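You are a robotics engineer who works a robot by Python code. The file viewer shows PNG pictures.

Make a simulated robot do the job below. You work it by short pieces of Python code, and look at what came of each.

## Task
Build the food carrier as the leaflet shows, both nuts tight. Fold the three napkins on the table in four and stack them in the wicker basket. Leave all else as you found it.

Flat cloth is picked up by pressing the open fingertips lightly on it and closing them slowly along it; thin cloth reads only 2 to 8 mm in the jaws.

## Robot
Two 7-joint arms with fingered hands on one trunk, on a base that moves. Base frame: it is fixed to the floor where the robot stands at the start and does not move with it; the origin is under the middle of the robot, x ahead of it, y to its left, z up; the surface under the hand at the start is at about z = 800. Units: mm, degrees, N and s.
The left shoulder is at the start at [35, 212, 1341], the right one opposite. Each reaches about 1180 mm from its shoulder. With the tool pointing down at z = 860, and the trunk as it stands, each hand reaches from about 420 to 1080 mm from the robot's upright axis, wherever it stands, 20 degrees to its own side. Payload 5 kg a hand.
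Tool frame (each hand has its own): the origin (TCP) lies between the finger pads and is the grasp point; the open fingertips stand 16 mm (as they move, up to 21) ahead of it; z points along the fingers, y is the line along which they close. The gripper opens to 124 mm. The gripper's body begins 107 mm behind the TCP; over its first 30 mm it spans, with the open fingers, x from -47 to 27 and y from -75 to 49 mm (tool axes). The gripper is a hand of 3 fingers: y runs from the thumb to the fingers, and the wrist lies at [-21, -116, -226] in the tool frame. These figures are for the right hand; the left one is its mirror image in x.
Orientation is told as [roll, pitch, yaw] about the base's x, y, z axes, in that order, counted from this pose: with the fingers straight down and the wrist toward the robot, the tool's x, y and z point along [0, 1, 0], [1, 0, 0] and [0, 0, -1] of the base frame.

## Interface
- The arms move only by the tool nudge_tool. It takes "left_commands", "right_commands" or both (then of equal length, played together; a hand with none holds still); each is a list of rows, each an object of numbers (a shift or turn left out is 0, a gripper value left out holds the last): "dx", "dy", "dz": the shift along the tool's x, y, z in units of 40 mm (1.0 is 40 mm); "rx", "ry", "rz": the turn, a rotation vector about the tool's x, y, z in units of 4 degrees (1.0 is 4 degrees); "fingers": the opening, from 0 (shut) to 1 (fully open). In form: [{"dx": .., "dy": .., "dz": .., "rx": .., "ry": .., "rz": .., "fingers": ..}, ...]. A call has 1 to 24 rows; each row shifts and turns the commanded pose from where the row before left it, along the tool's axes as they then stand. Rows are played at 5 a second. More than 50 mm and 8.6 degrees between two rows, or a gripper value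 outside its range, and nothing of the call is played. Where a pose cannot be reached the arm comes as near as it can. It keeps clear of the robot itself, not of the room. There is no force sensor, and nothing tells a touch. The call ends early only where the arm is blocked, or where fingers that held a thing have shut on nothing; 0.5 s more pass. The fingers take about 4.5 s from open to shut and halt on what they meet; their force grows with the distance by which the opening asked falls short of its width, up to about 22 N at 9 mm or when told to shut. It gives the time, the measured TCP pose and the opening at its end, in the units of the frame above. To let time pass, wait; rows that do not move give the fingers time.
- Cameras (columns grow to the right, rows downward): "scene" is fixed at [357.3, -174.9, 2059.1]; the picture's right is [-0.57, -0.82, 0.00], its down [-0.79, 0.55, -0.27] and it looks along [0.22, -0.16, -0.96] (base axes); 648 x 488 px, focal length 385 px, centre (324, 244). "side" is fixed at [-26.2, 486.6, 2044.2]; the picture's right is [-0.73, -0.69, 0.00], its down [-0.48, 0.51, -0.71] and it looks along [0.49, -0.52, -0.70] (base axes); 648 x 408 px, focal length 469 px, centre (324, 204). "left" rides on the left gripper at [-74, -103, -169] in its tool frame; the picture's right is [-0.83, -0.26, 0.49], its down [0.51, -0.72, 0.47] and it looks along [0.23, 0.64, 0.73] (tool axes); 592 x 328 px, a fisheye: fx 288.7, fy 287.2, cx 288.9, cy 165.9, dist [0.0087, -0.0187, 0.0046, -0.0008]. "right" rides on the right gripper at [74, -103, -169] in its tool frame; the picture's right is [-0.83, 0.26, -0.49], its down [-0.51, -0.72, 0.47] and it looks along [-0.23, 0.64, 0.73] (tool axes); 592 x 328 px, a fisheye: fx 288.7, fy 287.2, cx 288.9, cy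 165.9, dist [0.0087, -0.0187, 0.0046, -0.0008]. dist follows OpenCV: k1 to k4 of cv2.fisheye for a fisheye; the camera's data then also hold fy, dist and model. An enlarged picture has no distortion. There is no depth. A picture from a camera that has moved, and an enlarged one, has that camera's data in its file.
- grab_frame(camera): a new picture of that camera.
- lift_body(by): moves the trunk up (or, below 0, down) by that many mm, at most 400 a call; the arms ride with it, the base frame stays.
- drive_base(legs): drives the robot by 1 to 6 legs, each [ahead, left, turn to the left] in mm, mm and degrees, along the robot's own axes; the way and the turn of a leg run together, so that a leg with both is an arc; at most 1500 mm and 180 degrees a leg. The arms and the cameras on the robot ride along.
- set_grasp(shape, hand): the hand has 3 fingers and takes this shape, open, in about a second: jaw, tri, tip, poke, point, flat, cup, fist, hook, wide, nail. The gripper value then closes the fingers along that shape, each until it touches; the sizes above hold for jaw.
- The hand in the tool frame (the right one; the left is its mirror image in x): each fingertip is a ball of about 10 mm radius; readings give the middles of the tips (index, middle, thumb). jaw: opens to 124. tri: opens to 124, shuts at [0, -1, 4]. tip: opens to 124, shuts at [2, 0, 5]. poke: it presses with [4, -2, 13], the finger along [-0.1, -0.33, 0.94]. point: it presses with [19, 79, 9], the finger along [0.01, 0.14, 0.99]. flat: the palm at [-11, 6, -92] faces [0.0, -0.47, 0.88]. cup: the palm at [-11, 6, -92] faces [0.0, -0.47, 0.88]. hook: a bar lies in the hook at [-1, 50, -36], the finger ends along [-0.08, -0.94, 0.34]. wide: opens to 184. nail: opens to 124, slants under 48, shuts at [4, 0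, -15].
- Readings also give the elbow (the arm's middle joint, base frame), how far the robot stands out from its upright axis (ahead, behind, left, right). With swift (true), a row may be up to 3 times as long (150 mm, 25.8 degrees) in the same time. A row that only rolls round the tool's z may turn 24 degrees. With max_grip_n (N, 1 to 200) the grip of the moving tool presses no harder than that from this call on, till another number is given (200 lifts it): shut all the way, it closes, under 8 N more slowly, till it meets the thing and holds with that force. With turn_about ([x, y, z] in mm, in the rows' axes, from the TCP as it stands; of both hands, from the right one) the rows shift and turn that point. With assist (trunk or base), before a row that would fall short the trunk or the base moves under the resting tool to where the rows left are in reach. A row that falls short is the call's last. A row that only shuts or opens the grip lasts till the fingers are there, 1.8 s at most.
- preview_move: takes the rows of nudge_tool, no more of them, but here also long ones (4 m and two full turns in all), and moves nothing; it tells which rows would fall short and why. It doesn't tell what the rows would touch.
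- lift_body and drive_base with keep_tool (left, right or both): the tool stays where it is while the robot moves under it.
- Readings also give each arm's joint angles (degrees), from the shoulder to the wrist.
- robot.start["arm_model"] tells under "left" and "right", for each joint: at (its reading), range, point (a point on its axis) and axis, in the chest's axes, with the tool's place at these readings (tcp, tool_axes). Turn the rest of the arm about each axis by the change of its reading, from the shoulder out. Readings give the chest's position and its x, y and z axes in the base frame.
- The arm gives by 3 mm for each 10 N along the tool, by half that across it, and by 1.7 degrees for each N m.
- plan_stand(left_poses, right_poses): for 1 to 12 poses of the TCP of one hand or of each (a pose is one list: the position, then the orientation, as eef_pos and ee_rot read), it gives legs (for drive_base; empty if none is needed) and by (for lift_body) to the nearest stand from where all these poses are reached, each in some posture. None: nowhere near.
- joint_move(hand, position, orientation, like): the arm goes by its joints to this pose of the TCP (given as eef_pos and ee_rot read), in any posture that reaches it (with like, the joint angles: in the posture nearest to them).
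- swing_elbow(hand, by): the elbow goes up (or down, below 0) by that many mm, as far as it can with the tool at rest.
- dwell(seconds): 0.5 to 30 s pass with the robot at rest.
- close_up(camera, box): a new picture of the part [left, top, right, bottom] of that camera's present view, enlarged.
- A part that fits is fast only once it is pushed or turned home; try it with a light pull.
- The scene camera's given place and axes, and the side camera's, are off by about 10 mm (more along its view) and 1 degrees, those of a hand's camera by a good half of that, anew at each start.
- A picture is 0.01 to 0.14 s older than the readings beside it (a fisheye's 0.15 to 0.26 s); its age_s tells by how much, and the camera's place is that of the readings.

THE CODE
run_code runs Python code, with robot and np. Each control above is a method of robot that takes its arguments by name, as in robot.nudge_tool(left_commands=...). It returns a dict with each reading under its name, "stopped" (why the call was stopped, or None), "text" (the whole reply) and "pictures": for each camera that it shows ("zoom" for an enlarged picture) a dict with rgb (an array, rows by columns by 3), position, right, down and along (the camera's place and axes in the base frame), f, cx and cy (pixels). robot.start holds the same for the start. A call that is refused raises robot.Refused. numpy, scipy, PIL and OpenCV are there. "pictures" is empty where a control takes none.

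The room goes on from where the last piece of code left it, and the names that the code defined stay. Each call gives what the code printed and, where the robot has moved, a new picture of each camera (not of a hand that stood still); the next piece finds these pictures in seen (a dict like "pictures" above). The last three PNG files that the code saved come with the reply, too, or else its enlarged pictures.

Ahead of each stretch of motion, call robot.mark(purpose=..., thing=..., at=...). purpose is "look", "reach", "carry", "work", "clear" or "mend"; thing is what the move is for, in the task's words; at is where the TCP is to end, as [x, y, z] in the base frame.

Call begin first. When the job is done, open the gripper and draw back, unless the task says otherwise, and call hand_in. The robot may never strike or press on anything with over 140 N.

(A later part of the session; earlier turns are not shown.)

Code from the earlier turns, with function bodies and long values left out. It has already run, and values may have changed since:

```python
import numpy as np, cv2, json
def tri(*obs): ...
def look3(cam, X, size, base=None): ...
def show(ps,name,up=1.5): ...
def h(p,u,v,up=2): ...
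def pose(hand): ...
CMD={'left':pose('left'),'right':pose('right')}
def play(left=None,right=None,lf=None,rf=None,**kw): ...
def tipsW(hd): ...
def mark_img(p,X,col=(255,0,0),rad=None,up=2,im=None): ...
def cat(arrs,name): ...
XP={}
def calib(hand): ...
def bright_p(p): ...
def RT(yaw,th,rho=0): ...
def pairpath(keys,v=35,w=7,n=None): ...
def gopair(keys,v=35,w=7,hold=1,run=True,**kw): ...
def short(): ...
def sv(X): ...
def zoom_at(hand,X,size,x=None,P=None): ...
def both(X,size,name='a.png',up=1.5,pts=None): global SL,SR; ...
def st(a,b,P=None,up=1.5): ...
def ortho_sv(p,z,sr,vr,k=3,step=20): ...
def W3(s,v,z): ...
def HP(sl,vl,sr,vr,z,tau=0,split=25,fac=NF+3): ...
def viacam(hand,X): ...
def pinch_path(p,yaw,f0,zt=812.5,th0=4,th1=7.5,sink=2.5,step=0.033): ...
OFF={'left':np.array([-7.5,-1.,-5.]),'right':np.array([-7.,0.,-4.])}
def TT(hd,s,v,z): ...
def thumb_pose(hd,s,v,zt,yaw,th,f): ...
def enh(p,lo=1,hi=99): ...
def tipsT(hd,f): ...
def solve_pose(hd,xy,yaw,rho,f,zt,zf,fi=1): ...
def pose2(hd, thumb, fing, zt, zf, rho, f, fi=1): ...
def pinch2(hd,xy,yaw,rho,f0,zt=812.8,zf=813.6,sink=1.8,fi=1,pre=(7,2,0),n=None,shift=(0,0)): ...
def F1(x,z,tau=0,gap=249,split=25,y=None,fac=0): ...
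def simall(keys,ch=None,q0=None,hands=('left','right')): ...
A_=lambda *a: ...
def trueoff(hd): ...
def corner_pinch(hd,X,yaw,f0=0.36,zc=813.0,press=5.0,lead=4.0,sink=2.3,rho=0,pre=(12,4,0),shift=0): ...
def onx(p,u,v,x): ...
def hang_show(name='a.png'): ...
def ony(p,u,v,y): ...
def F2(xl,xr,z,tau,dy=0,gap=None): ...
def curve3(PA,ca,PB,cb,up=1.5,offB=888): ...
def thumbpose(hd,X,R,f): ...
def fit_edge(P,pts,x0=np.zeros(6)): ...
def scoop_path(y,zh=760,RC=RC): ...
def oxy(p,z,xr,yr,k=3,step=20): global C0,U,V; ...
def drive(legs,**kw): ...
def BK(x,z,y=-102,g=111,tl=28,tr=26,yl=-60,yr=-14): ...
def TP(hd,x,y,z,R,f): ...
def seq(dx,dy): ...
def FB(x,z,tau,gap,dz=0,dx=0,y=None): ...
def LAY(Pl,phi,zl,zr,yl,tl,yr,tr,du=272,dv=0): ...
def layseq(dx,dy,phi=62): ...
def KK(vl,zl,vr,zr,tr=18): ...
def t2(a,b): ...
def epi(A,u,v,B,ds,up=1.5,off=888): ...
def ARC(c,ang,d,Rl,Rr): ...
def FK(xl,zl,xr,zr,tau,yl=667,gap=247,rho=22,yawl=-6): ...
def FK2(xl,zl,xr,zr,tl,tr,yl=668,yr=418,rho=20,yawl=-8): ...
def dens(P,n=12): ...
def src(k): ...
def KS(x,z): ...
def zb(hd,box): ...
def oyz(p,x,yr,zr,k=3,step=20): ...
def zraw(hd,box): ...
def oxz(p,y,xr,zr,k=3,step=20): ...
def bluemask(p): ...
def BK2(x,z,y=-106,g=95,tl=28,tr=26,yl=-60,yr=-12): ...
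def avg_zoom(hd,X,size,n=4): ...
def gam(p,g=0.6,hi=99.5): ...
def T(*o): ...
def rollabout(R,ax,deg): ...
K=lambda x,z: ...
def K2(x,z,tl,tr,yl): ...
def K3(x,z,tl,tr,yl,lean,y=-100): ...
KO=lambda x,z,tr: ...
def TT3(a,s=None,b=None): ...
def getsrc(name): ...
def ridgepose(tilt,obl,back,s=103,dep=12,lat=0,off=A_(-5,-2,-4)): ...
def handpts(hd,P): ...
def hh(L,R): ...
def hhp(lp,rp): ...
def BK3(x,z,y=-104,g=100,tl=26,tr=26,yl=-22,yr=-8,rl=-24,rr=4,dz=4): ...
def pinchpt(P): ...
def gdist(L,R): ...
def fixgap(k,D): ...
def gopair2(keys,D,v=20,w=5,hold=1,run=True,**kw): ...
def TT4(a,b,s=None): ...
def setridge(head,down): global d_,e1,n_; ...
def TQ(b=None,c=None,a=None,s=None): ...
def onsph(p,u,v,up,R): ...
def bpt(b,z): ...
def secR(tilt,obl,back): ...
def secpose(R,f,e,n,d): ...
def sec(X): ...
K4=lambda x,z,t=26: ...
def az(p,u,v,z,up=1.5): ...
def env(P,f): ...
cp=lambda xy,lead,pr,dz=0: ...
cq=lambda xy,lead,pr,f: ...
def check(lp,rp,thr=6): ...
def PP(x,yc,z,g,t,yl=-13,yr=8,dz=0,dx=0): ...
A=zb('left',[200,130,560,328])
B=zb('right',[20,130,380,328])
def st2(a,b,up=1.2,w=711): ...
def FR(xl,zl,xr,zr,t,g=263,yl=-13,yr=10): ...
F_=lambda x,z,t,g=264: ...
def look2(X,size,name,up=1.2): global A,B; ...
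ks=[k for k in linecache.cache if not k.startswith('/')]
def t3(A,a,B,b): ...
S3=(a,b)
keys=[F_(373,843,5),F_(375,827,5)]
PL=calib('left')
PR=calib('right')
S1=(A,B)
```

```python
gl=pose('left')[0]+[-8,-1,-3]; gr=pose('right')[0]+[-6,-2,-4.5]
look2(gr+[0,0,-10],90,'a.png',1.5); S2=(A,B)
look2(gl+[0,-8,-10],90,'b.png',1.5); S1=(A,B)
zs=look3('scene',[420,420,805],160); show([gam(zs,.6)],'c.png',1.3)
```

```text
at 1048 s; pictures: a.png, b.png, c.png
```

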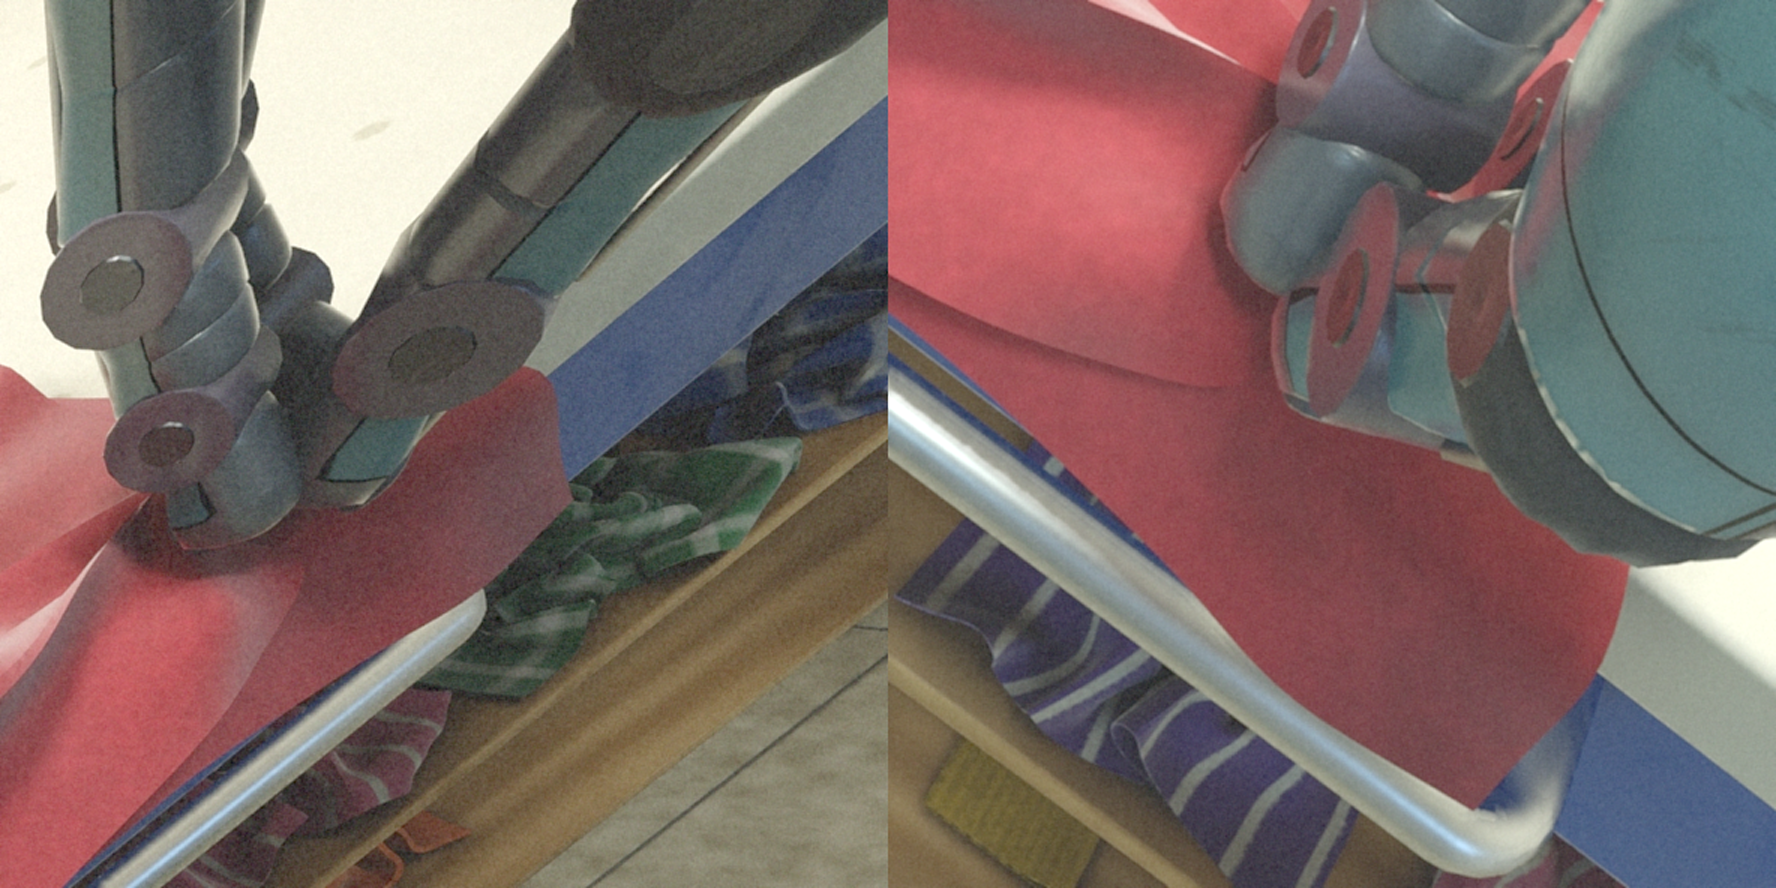

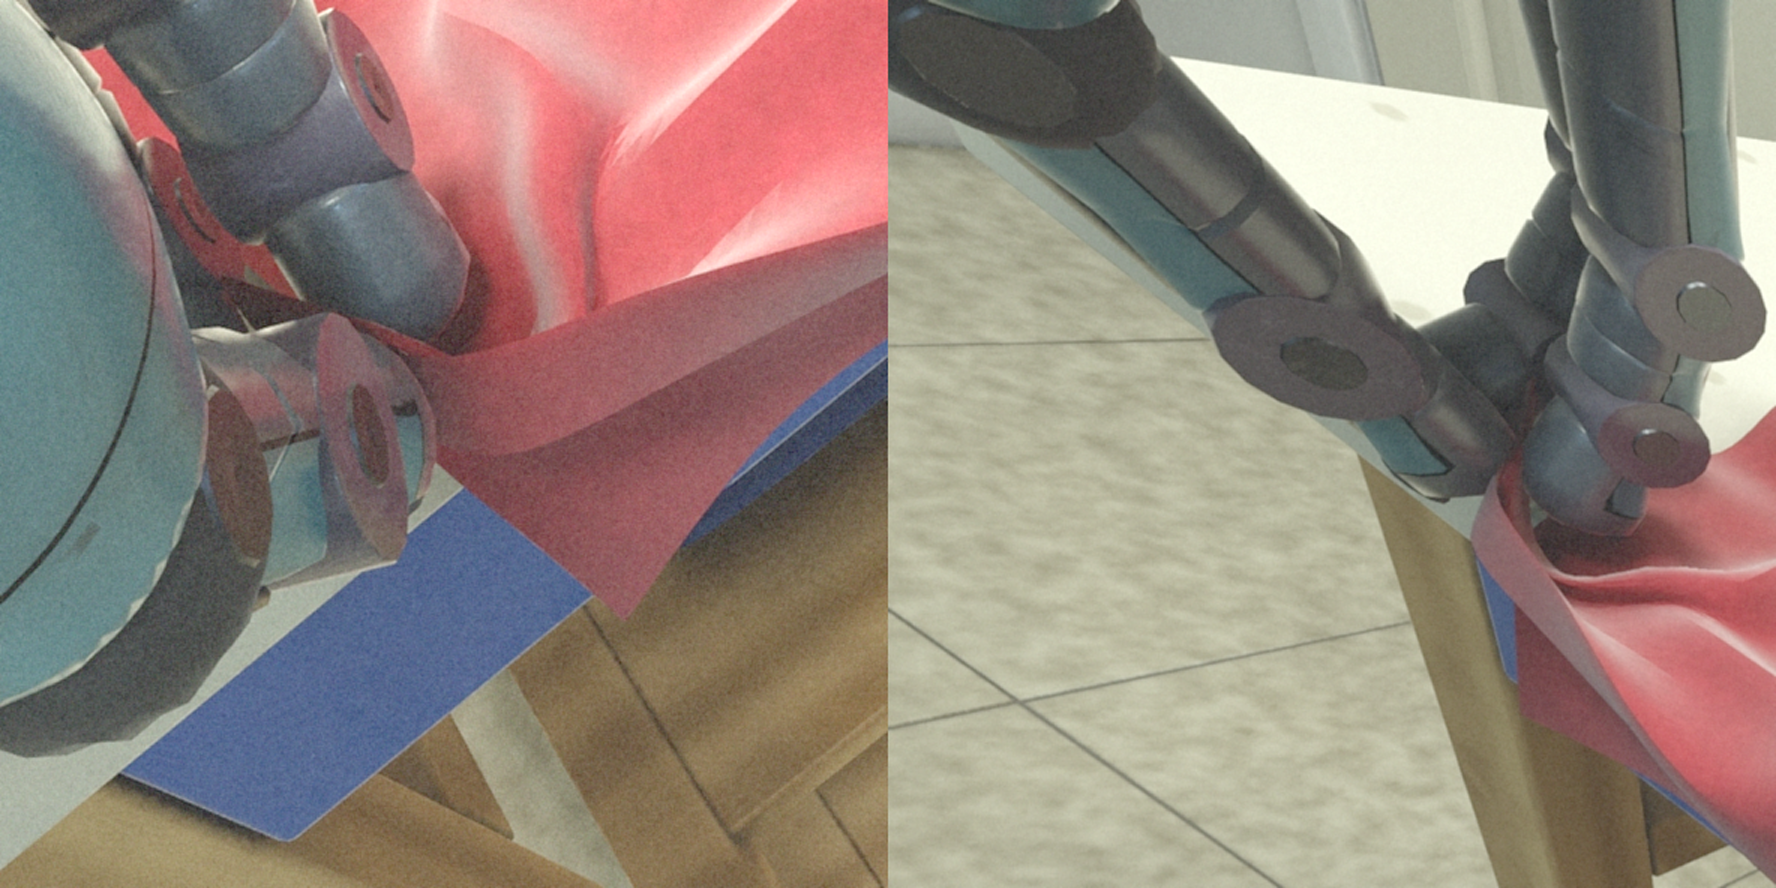

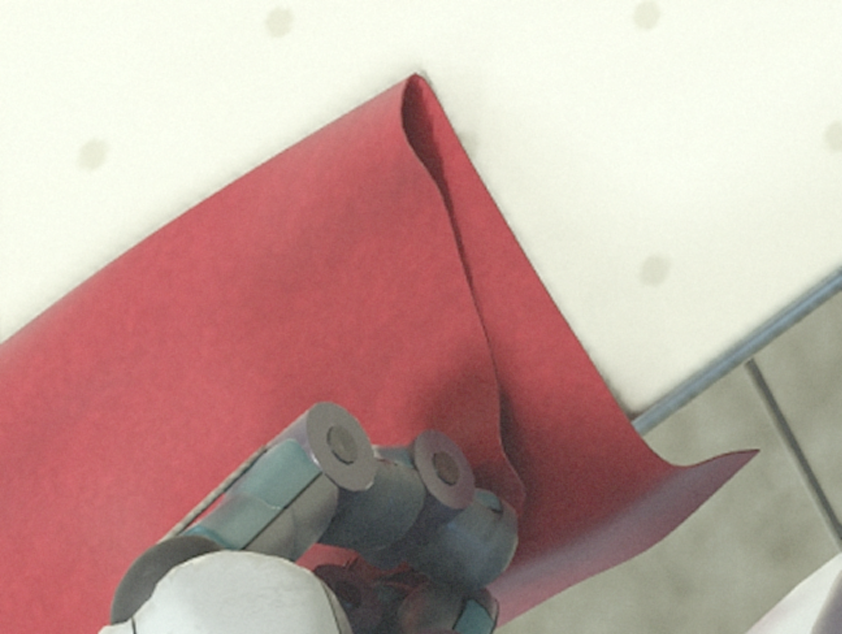

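```python
keys=[((A_(355,703,826),RT(-13,5)),(A_(358,428,828),RT(10,5)))]
gopair(keys,v=8,w=4,hold=1)
a=zoom_at('left',pose('right')[0]+[-6,-2,-14],110,XP['left'])
robot.mark(purpose="clear",thing="red napkin",at=[356,428,875])
(pl,Rl),(pr,Rr)=CMD['left'],CMD['right']
r=play(left=[(pl,Rl),(pl+A_(0,0,4),Rl),(pl+A_(0,0,18),Rl),(pl+A_(0,0,45),Rl)],right=[(pr,Rr),(pr+A_(0,0,4),Rr),(pr+A_(0,0,18),Rr),(pr+A_(0,0,45),Rr)],lf=[0.33,None,None,None],rf=[0.33,None,None,None]); short()
PL=calib('left'); PR=calib('right')
look2([385,545,795],200,'a.png',1.5); S1=(A,B)
cat([oxy(PL,805,(320,530),(340,740),k=2),oxy(PR,805,(320,530),(340,740),k=2)],'c.png')
zs=look3('scene',[420,420,805],160); show([gam(a,.6),gam(zs,.6)],'b.png',1.3)
```

```text
rows 4
L err   0 clr  371 shelf   @0/4 mg  24 j4 q [80, 76, -103, 119, 17, -35, 72] E [-31, 1032, 1269]
R err   0 clr  205 carrier1@0/4 mg  28 j4 q [93, 24, -118, 116, 19, -72, 105] E [260, -16, 1232]
l [355.0, 704.0, 825.4] [0.2, -5.1, -12.9] w 3.1 E [ -31. 1032. 1268.] tips [[-8.4, 11.7, 5.5], [15.0, 4.8, 1.7], [1.4, -4.7, 0.7]] | cmd [355. 703. 826.]
r [357.7, 428.9, 828.7] [0.1, -5.1, 9.9] w 0.0 E [ 259.  -17. 1229.] tips [[9.4, 6.0, 5.9], [-15.9, 4.7, 5.1], [-0.6, -2.7, 3.5]] | cmd [358. 428. 828.]
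t 1049.7
l [355.1, 704.4, 870.2] [0.2, -5.1, -12.9] w 42.2 E [ -46. 1039. 1285.] tips [[-7.4, 29.6, 5.6], [14.9, 31.2, 5.0], [0.3, -30.7, 3.0]] | cmd [355. 703. 871.]
r [357.3, 428.5, 873.2] [0.1, -5.1, 9.9] w 40.8 E [ 263.  -23. 1259.] tips [[8.1, 29.5, 4.8], [-14.6, 30.5, 5.1], [0.3, -31.9, 3.3]] | cmd [358. 428. 873.]
t 1052.3
left pnp [-3.3  0.4 -2.   0.2  0.3 -0.2] 18 0.4
right pnp [-7.6 -2.6  2.3 -0.8  1.   0.4] 27 0.38
at 1053 s; pictures: scene, right, left, side, a.png, c.png, b.png
```

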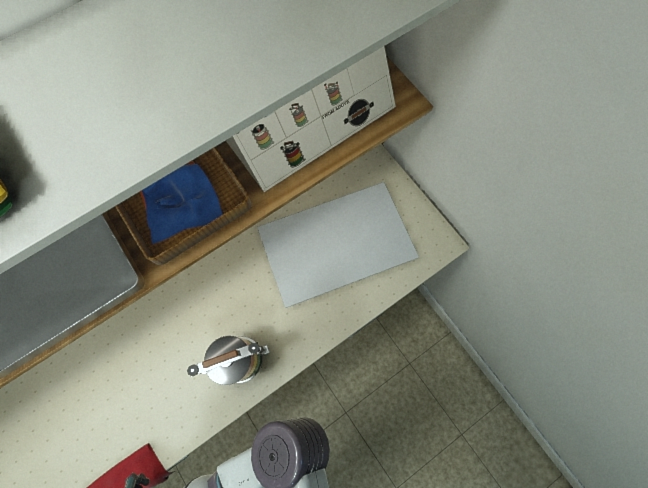

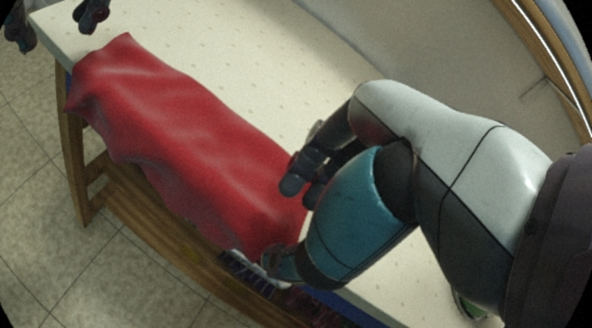

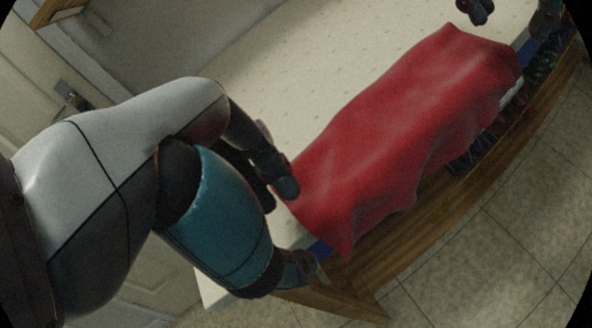

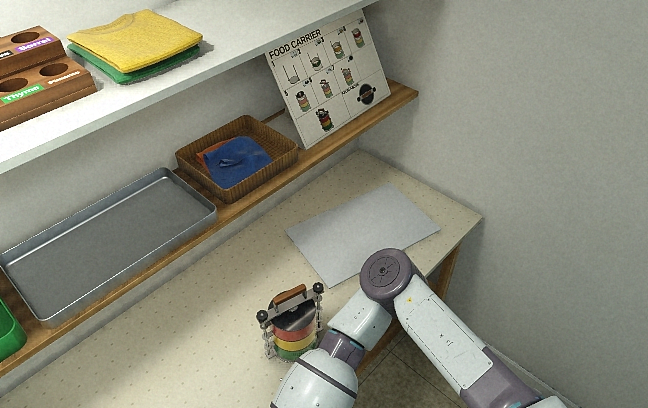

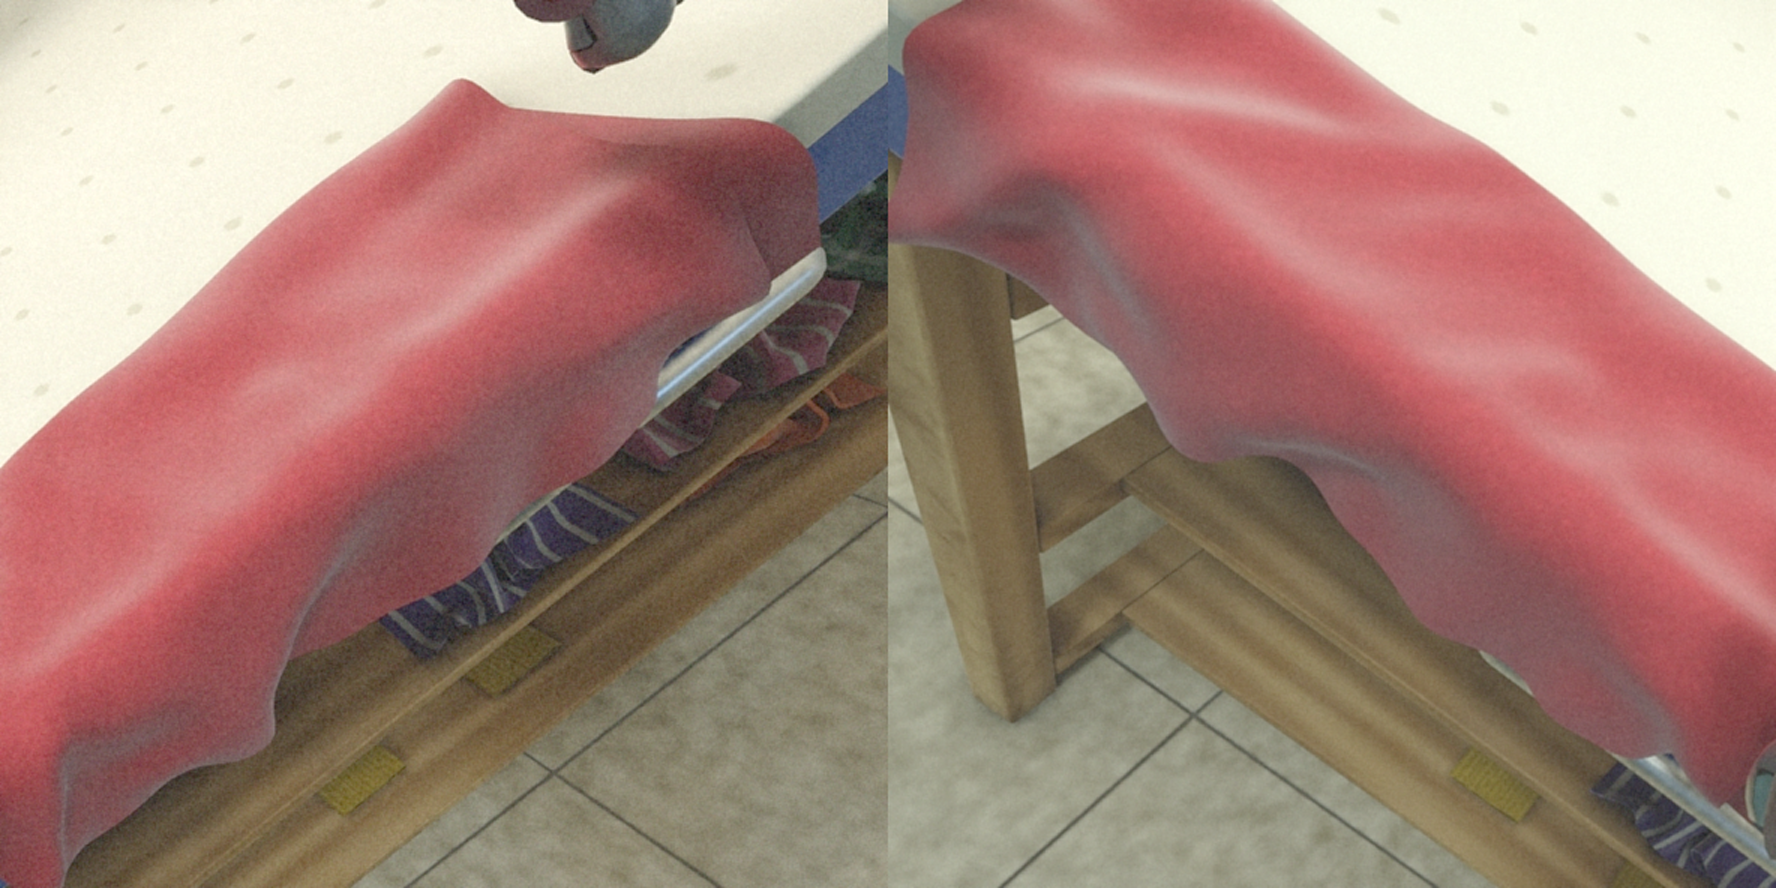

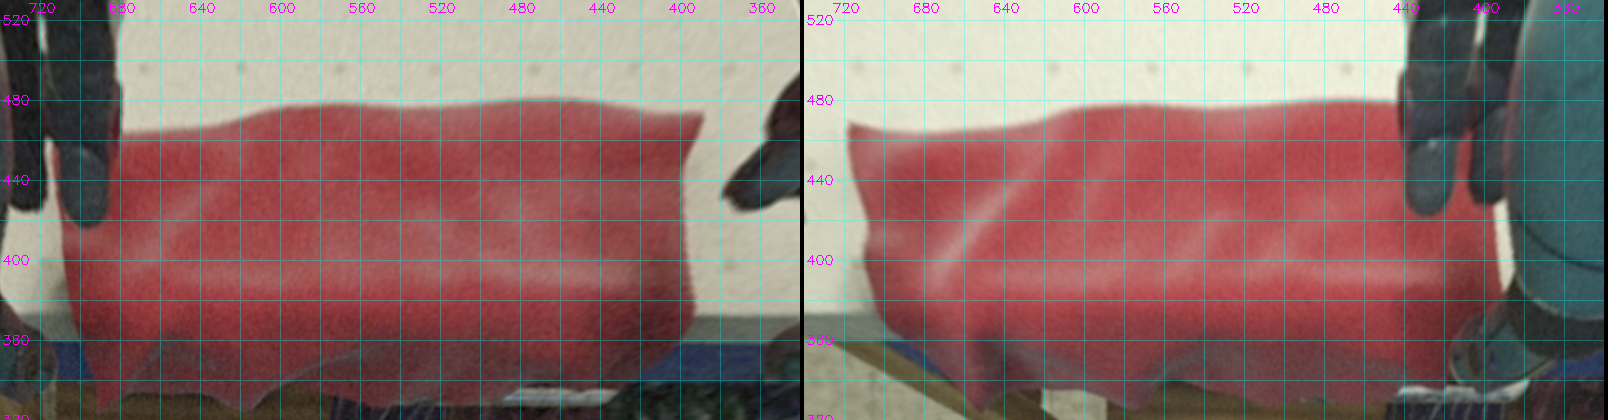

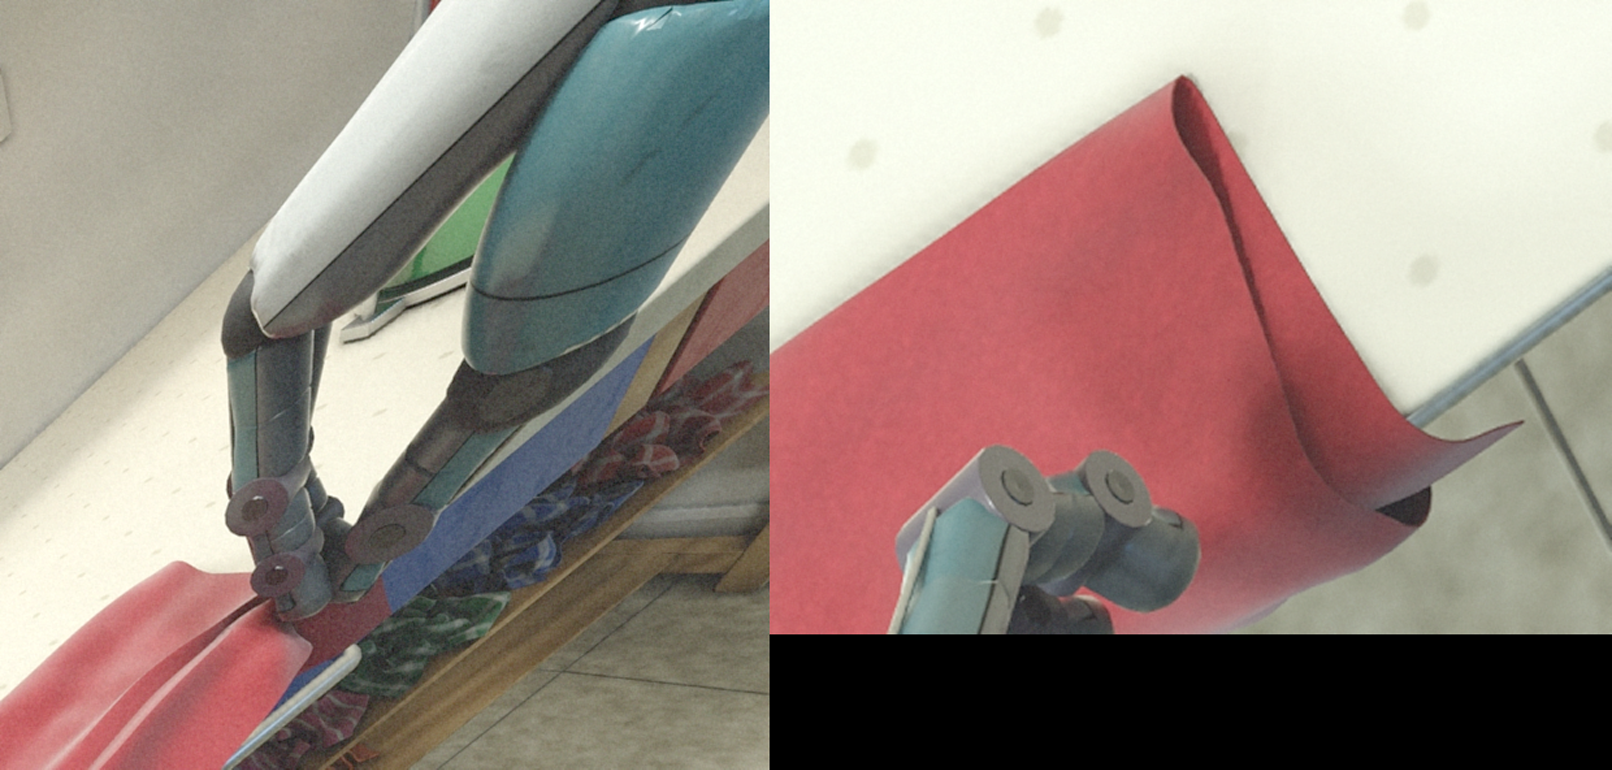

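```python
t3(S1[0],(270,748),S1[1],(1200,459))
t3(S1[0],(468,578),S1[1],(1435,632))
t3(S1[0],(640,425),S1[1],(1625,753))
t3(S1[0],(770,292),S1[1],(1708,828))
look2([365,670,765],130,'a.png',1.5); S2=(A,B)
look2([368,420,765],120,'b.png',1.5); S3=(A,B)
zs=look3('scene',[370,405,780],90); show([gam(zs,.6)],'c.png',1.3)
```

```text
[362.  601.8 725.2] [1.7, 1.7]
[364.8 511.8 722.6] [0.7, 0.7]
[367.  437.6 727.7] [1.7, 1.7]
[352.  408.2 762. ] [2.7, 2.7]
at 1053 s; pictures: a.png, b.png, c.png
```

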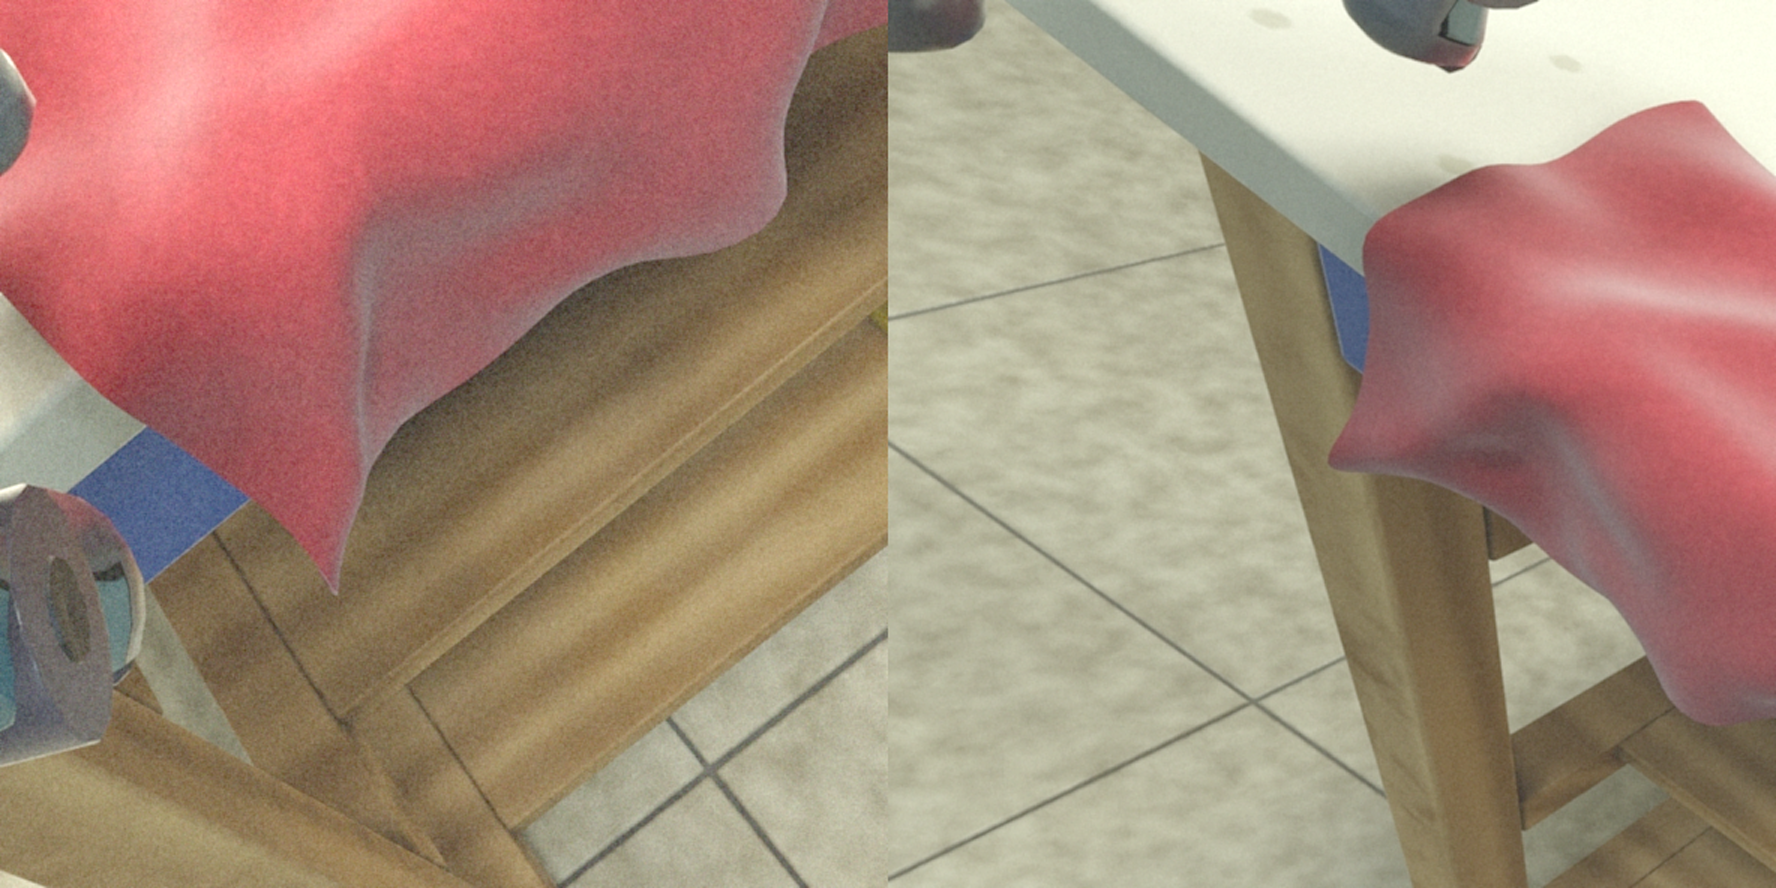

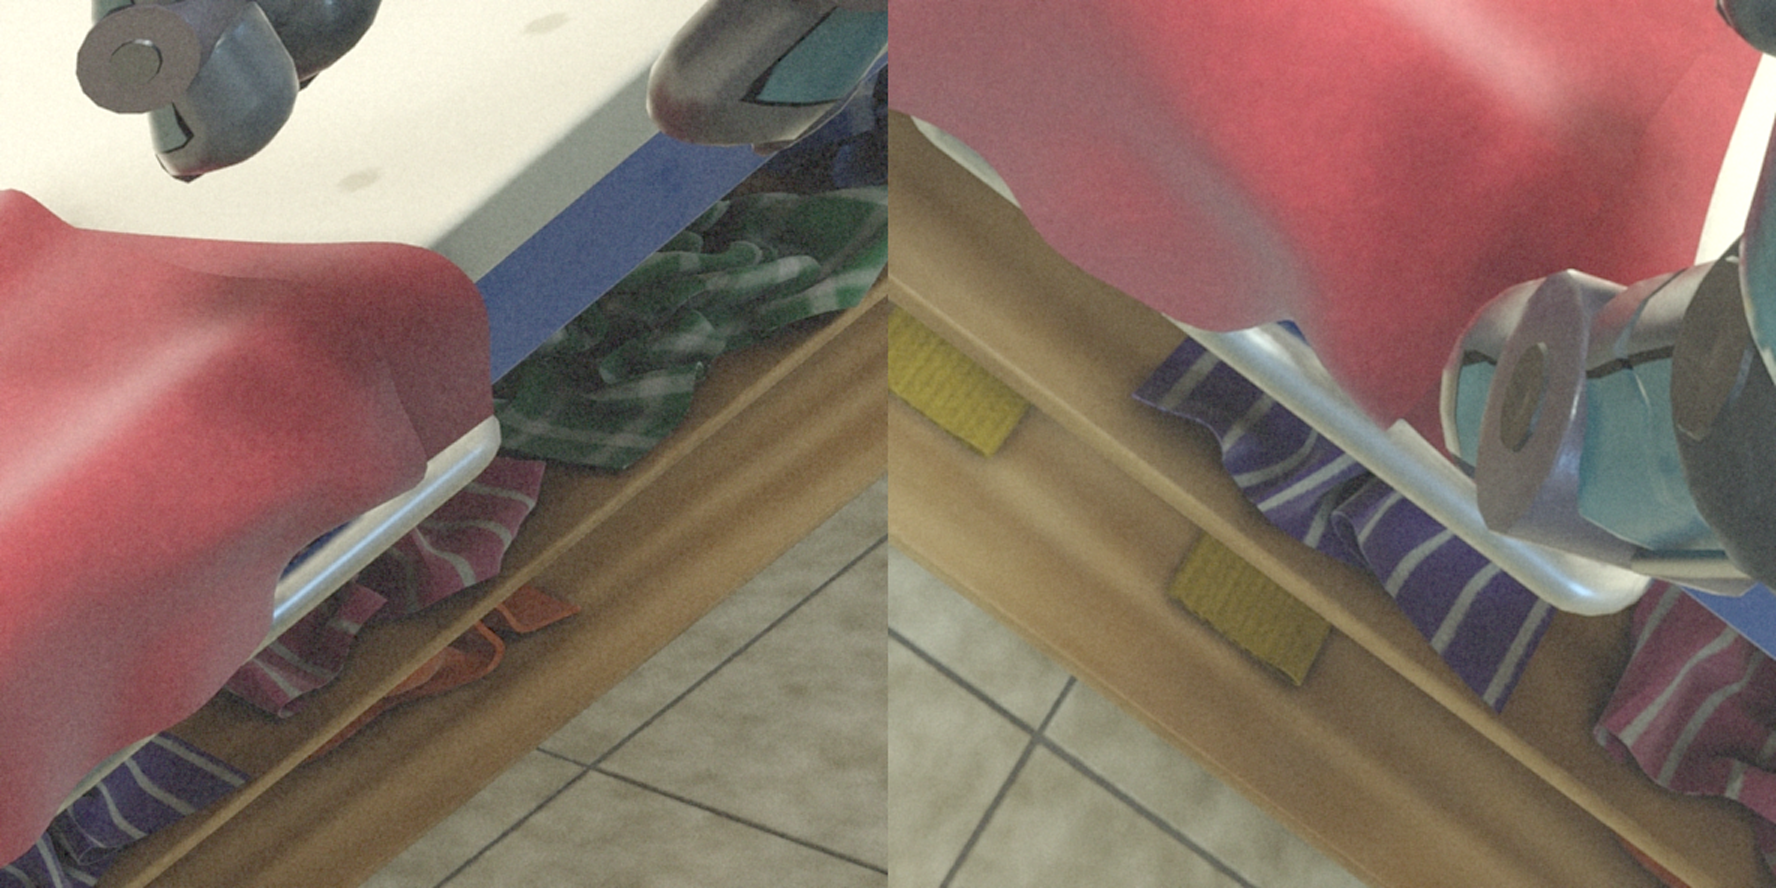

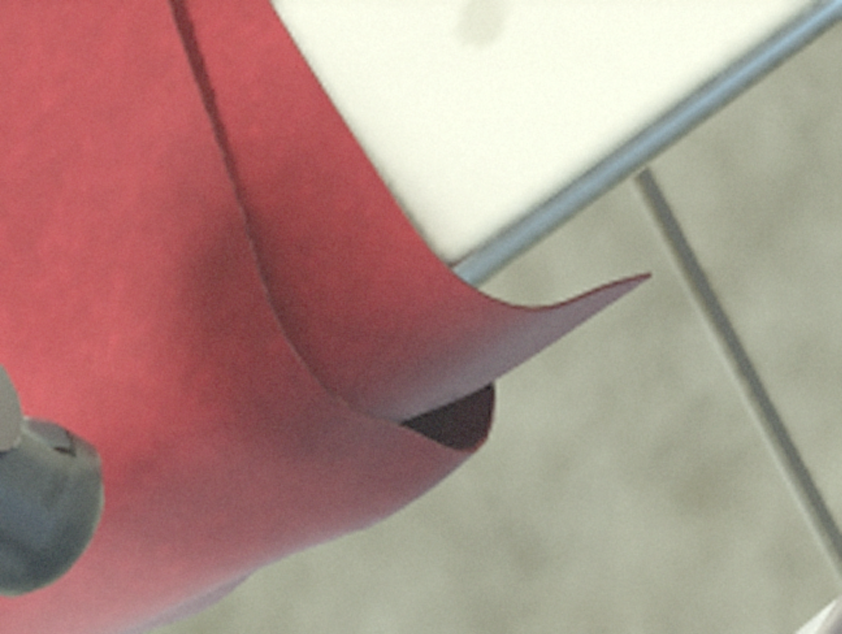

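```python
t3(S2[0],(336,595),S2[1],(1329,463))
t3(S2[0],(778,218),S2[1],(1705,722))
print(tri(h(S3[0],492,415,1.5),h(zs,652,273,1.3)))
print(tri(h(S3[0],427,470,1.5),h(zs,472,450,1.3)))
for y in (378,385,392): print(ony(S3[0],492/1.5,415/1.5,y).round(1))
OFF['left']=trueoff('left'); OFF['right']=trueoff('right'); print(OFF)
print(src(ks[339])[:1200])
```

```text
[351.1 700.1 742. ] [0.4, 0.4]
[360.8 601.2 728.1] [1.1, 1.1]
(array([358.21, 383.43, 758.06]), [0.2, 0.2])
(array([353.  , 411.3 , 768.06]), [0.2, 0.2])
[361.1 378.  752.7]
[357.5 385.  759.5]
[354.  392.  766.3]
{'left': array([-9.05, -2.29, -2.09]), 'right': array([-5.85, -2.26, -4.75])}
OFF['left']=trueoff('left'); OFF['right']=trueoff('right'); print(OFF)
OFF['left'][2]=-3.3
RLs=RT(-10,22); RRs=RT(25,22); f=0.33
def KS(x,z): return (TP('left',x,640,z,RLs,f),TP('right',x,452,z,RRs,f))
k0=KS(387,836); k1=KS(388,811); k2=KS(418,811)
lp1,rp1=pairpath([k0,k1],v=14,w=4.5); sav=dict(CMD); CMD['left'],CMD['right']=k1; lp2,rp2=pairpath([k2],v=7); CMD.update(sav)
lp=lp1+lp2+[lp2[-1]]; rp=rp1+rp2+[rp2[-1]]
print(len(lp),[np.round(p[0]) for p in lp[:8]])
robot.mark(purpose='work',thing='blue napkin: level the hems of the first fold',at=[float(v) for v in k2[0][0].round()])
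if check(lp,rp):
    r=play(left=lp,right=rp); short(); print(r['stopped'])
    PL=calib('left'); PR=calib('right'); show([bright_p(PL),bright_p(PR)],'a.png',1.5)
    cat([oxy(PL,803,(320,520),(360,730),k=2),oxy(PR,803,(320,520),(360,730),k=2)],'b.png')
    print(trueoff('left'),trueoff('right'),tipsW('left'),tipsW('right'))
at 1053 s; pictures: none, as the robot has not moved
```

```python
pts=np.array([[368,702,z] for z in (763,753,743,733)]+[[370,620,z] for z in (755,745,735)],float)
show([mark_img(gam(S2[0],.6) if False else S2[0],pts,up=1.5),mark_img(S2[1],pts,up=1.5)],'a.png',1)
```

```text
at 1053 s; pictures: a.png
```

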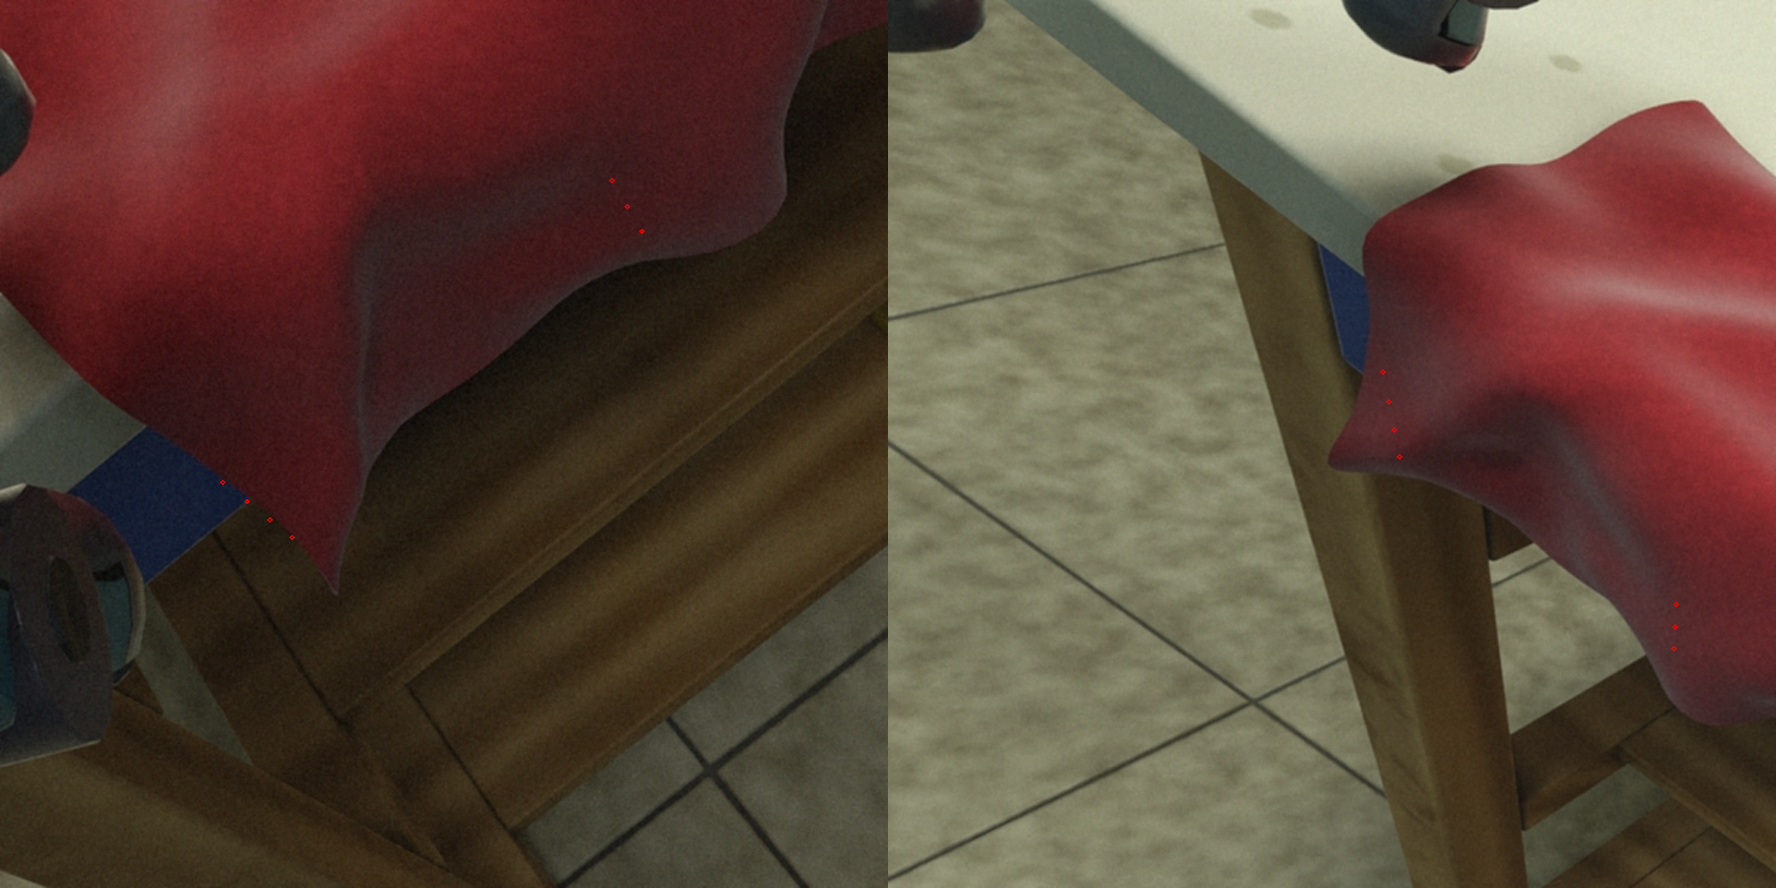

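```python
OFF['left'][2]=-3.3; OFF['right'][2]=-5.2
RLs=RT(-10,22); RRs=RT(20,22); f=0.33
def KS(xl,yl,zl,xr,yr,zr): return (TP('left',xl,yl,zl,RLs,f),TP('right',xr,yr,zr,RRs,f))
k0=KS(388,632,836,388,468,834); k1=KS(390,630,811,390,470,808.5); k2=KS(417,630,811,420,453,808.5)
lp1,rp1=pairpath([k0,k1],v=14,w=4.5); sav=dict(CMD); CMD['left'],CMD['right']=k1; lp2,rp2=pairpath([k2],v=7); CMD.update(sav)
lp=lp1+[lp1[-1]]+lp2+[lp2[-1]]; rp=rp1+[rp1[-1]]+rp2+[rp2[-1]]
print(len(lp),[np.round(p[0]) for p in lp[:8]])
robot.mark(purpose='work',thing='red napkin: level the hems of the first fold',at=[float(v) for v in k2[0][0].round()])
if check(lp,rp):
    r=play(left=lp,right=rp); short(); print(r['stopped'])
    PL=calib('left'); PR=calib('right')
    cat([oxy(PL,805,(320,530),(340,740),k=2),oxy(PR,805,(320,530),(340,740),k=2)],'c.png')
    print(trueoff('left'),trueoff('right'),tipsW('left'),tipsW('right'))
    look2([370,545,780],220,'a.png',1.5); S1=(A,B)
    zs=look3('scene',[400,415,790],160); show([gam(zs,.6)],'b.png',1.3)
```

```text
19 [array([360., 698., 871.]), array([369., 688., 871.]), array([378., 679., 870.]), array([387., 669., 870.]), array([396., 659., 868.]), array([405., 650., 867.]), array([414., 640., 864.]), array([422., 632., 859.])]
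L err   0 clr  333 shelf   @17/19 mg  21 j4 q [71, 64, -95, 113, -12, -42, 95] E [31, 993, 1203]
R err   0 clr  171 carrier1@17/19 mg  25 j4 q [92, 23, -119, 106, -2, -62, 108] E [262, -4, 1217]
l [451.3, 628.3, 830.7] [-0.3, -21.9, -10.0] w 42.8 E [  29.  993. 1204.] tips [[-7.4, 29.6, 5.6], [14.9, 31.2, 5.0], [-0.2, -31.9, 3.3]] | cmd [453.1 627.5 830.1]
r [448.7, 467.5, 832.3] [0.1, -21.7, 20.1] w 39.4 E [ 261.   -3. 1218.] tips [[8.1, 29.5, 4.8], [-14.6, 30.5, 5.1], [0.2, -31.0, 4.5]] | cmd [451.7 464.7 829.5]
t 1057.6
None
left pnp [-4.1 -1.2 -2.3  0.3  0.1  0.1] 18 0.47
right pnp [-12.9  -2.   -4.9  -0.6  -0.6  -0.1] 14 1.0
[-9.23 -3.45 -3.22] [-6.69 -0.32 -7.07] [[479.1  615.85 836.58]
 [484.26 637.59 837.63]
 [423.33 633.01 815.74]] [[473.32 485.14 838.76]
 [482.11 464.19 838.82]
 [423.14 458.37 816.66]]
at 1059 s; pictures: scene, right, left, side, c.png, a.png, b.png
```

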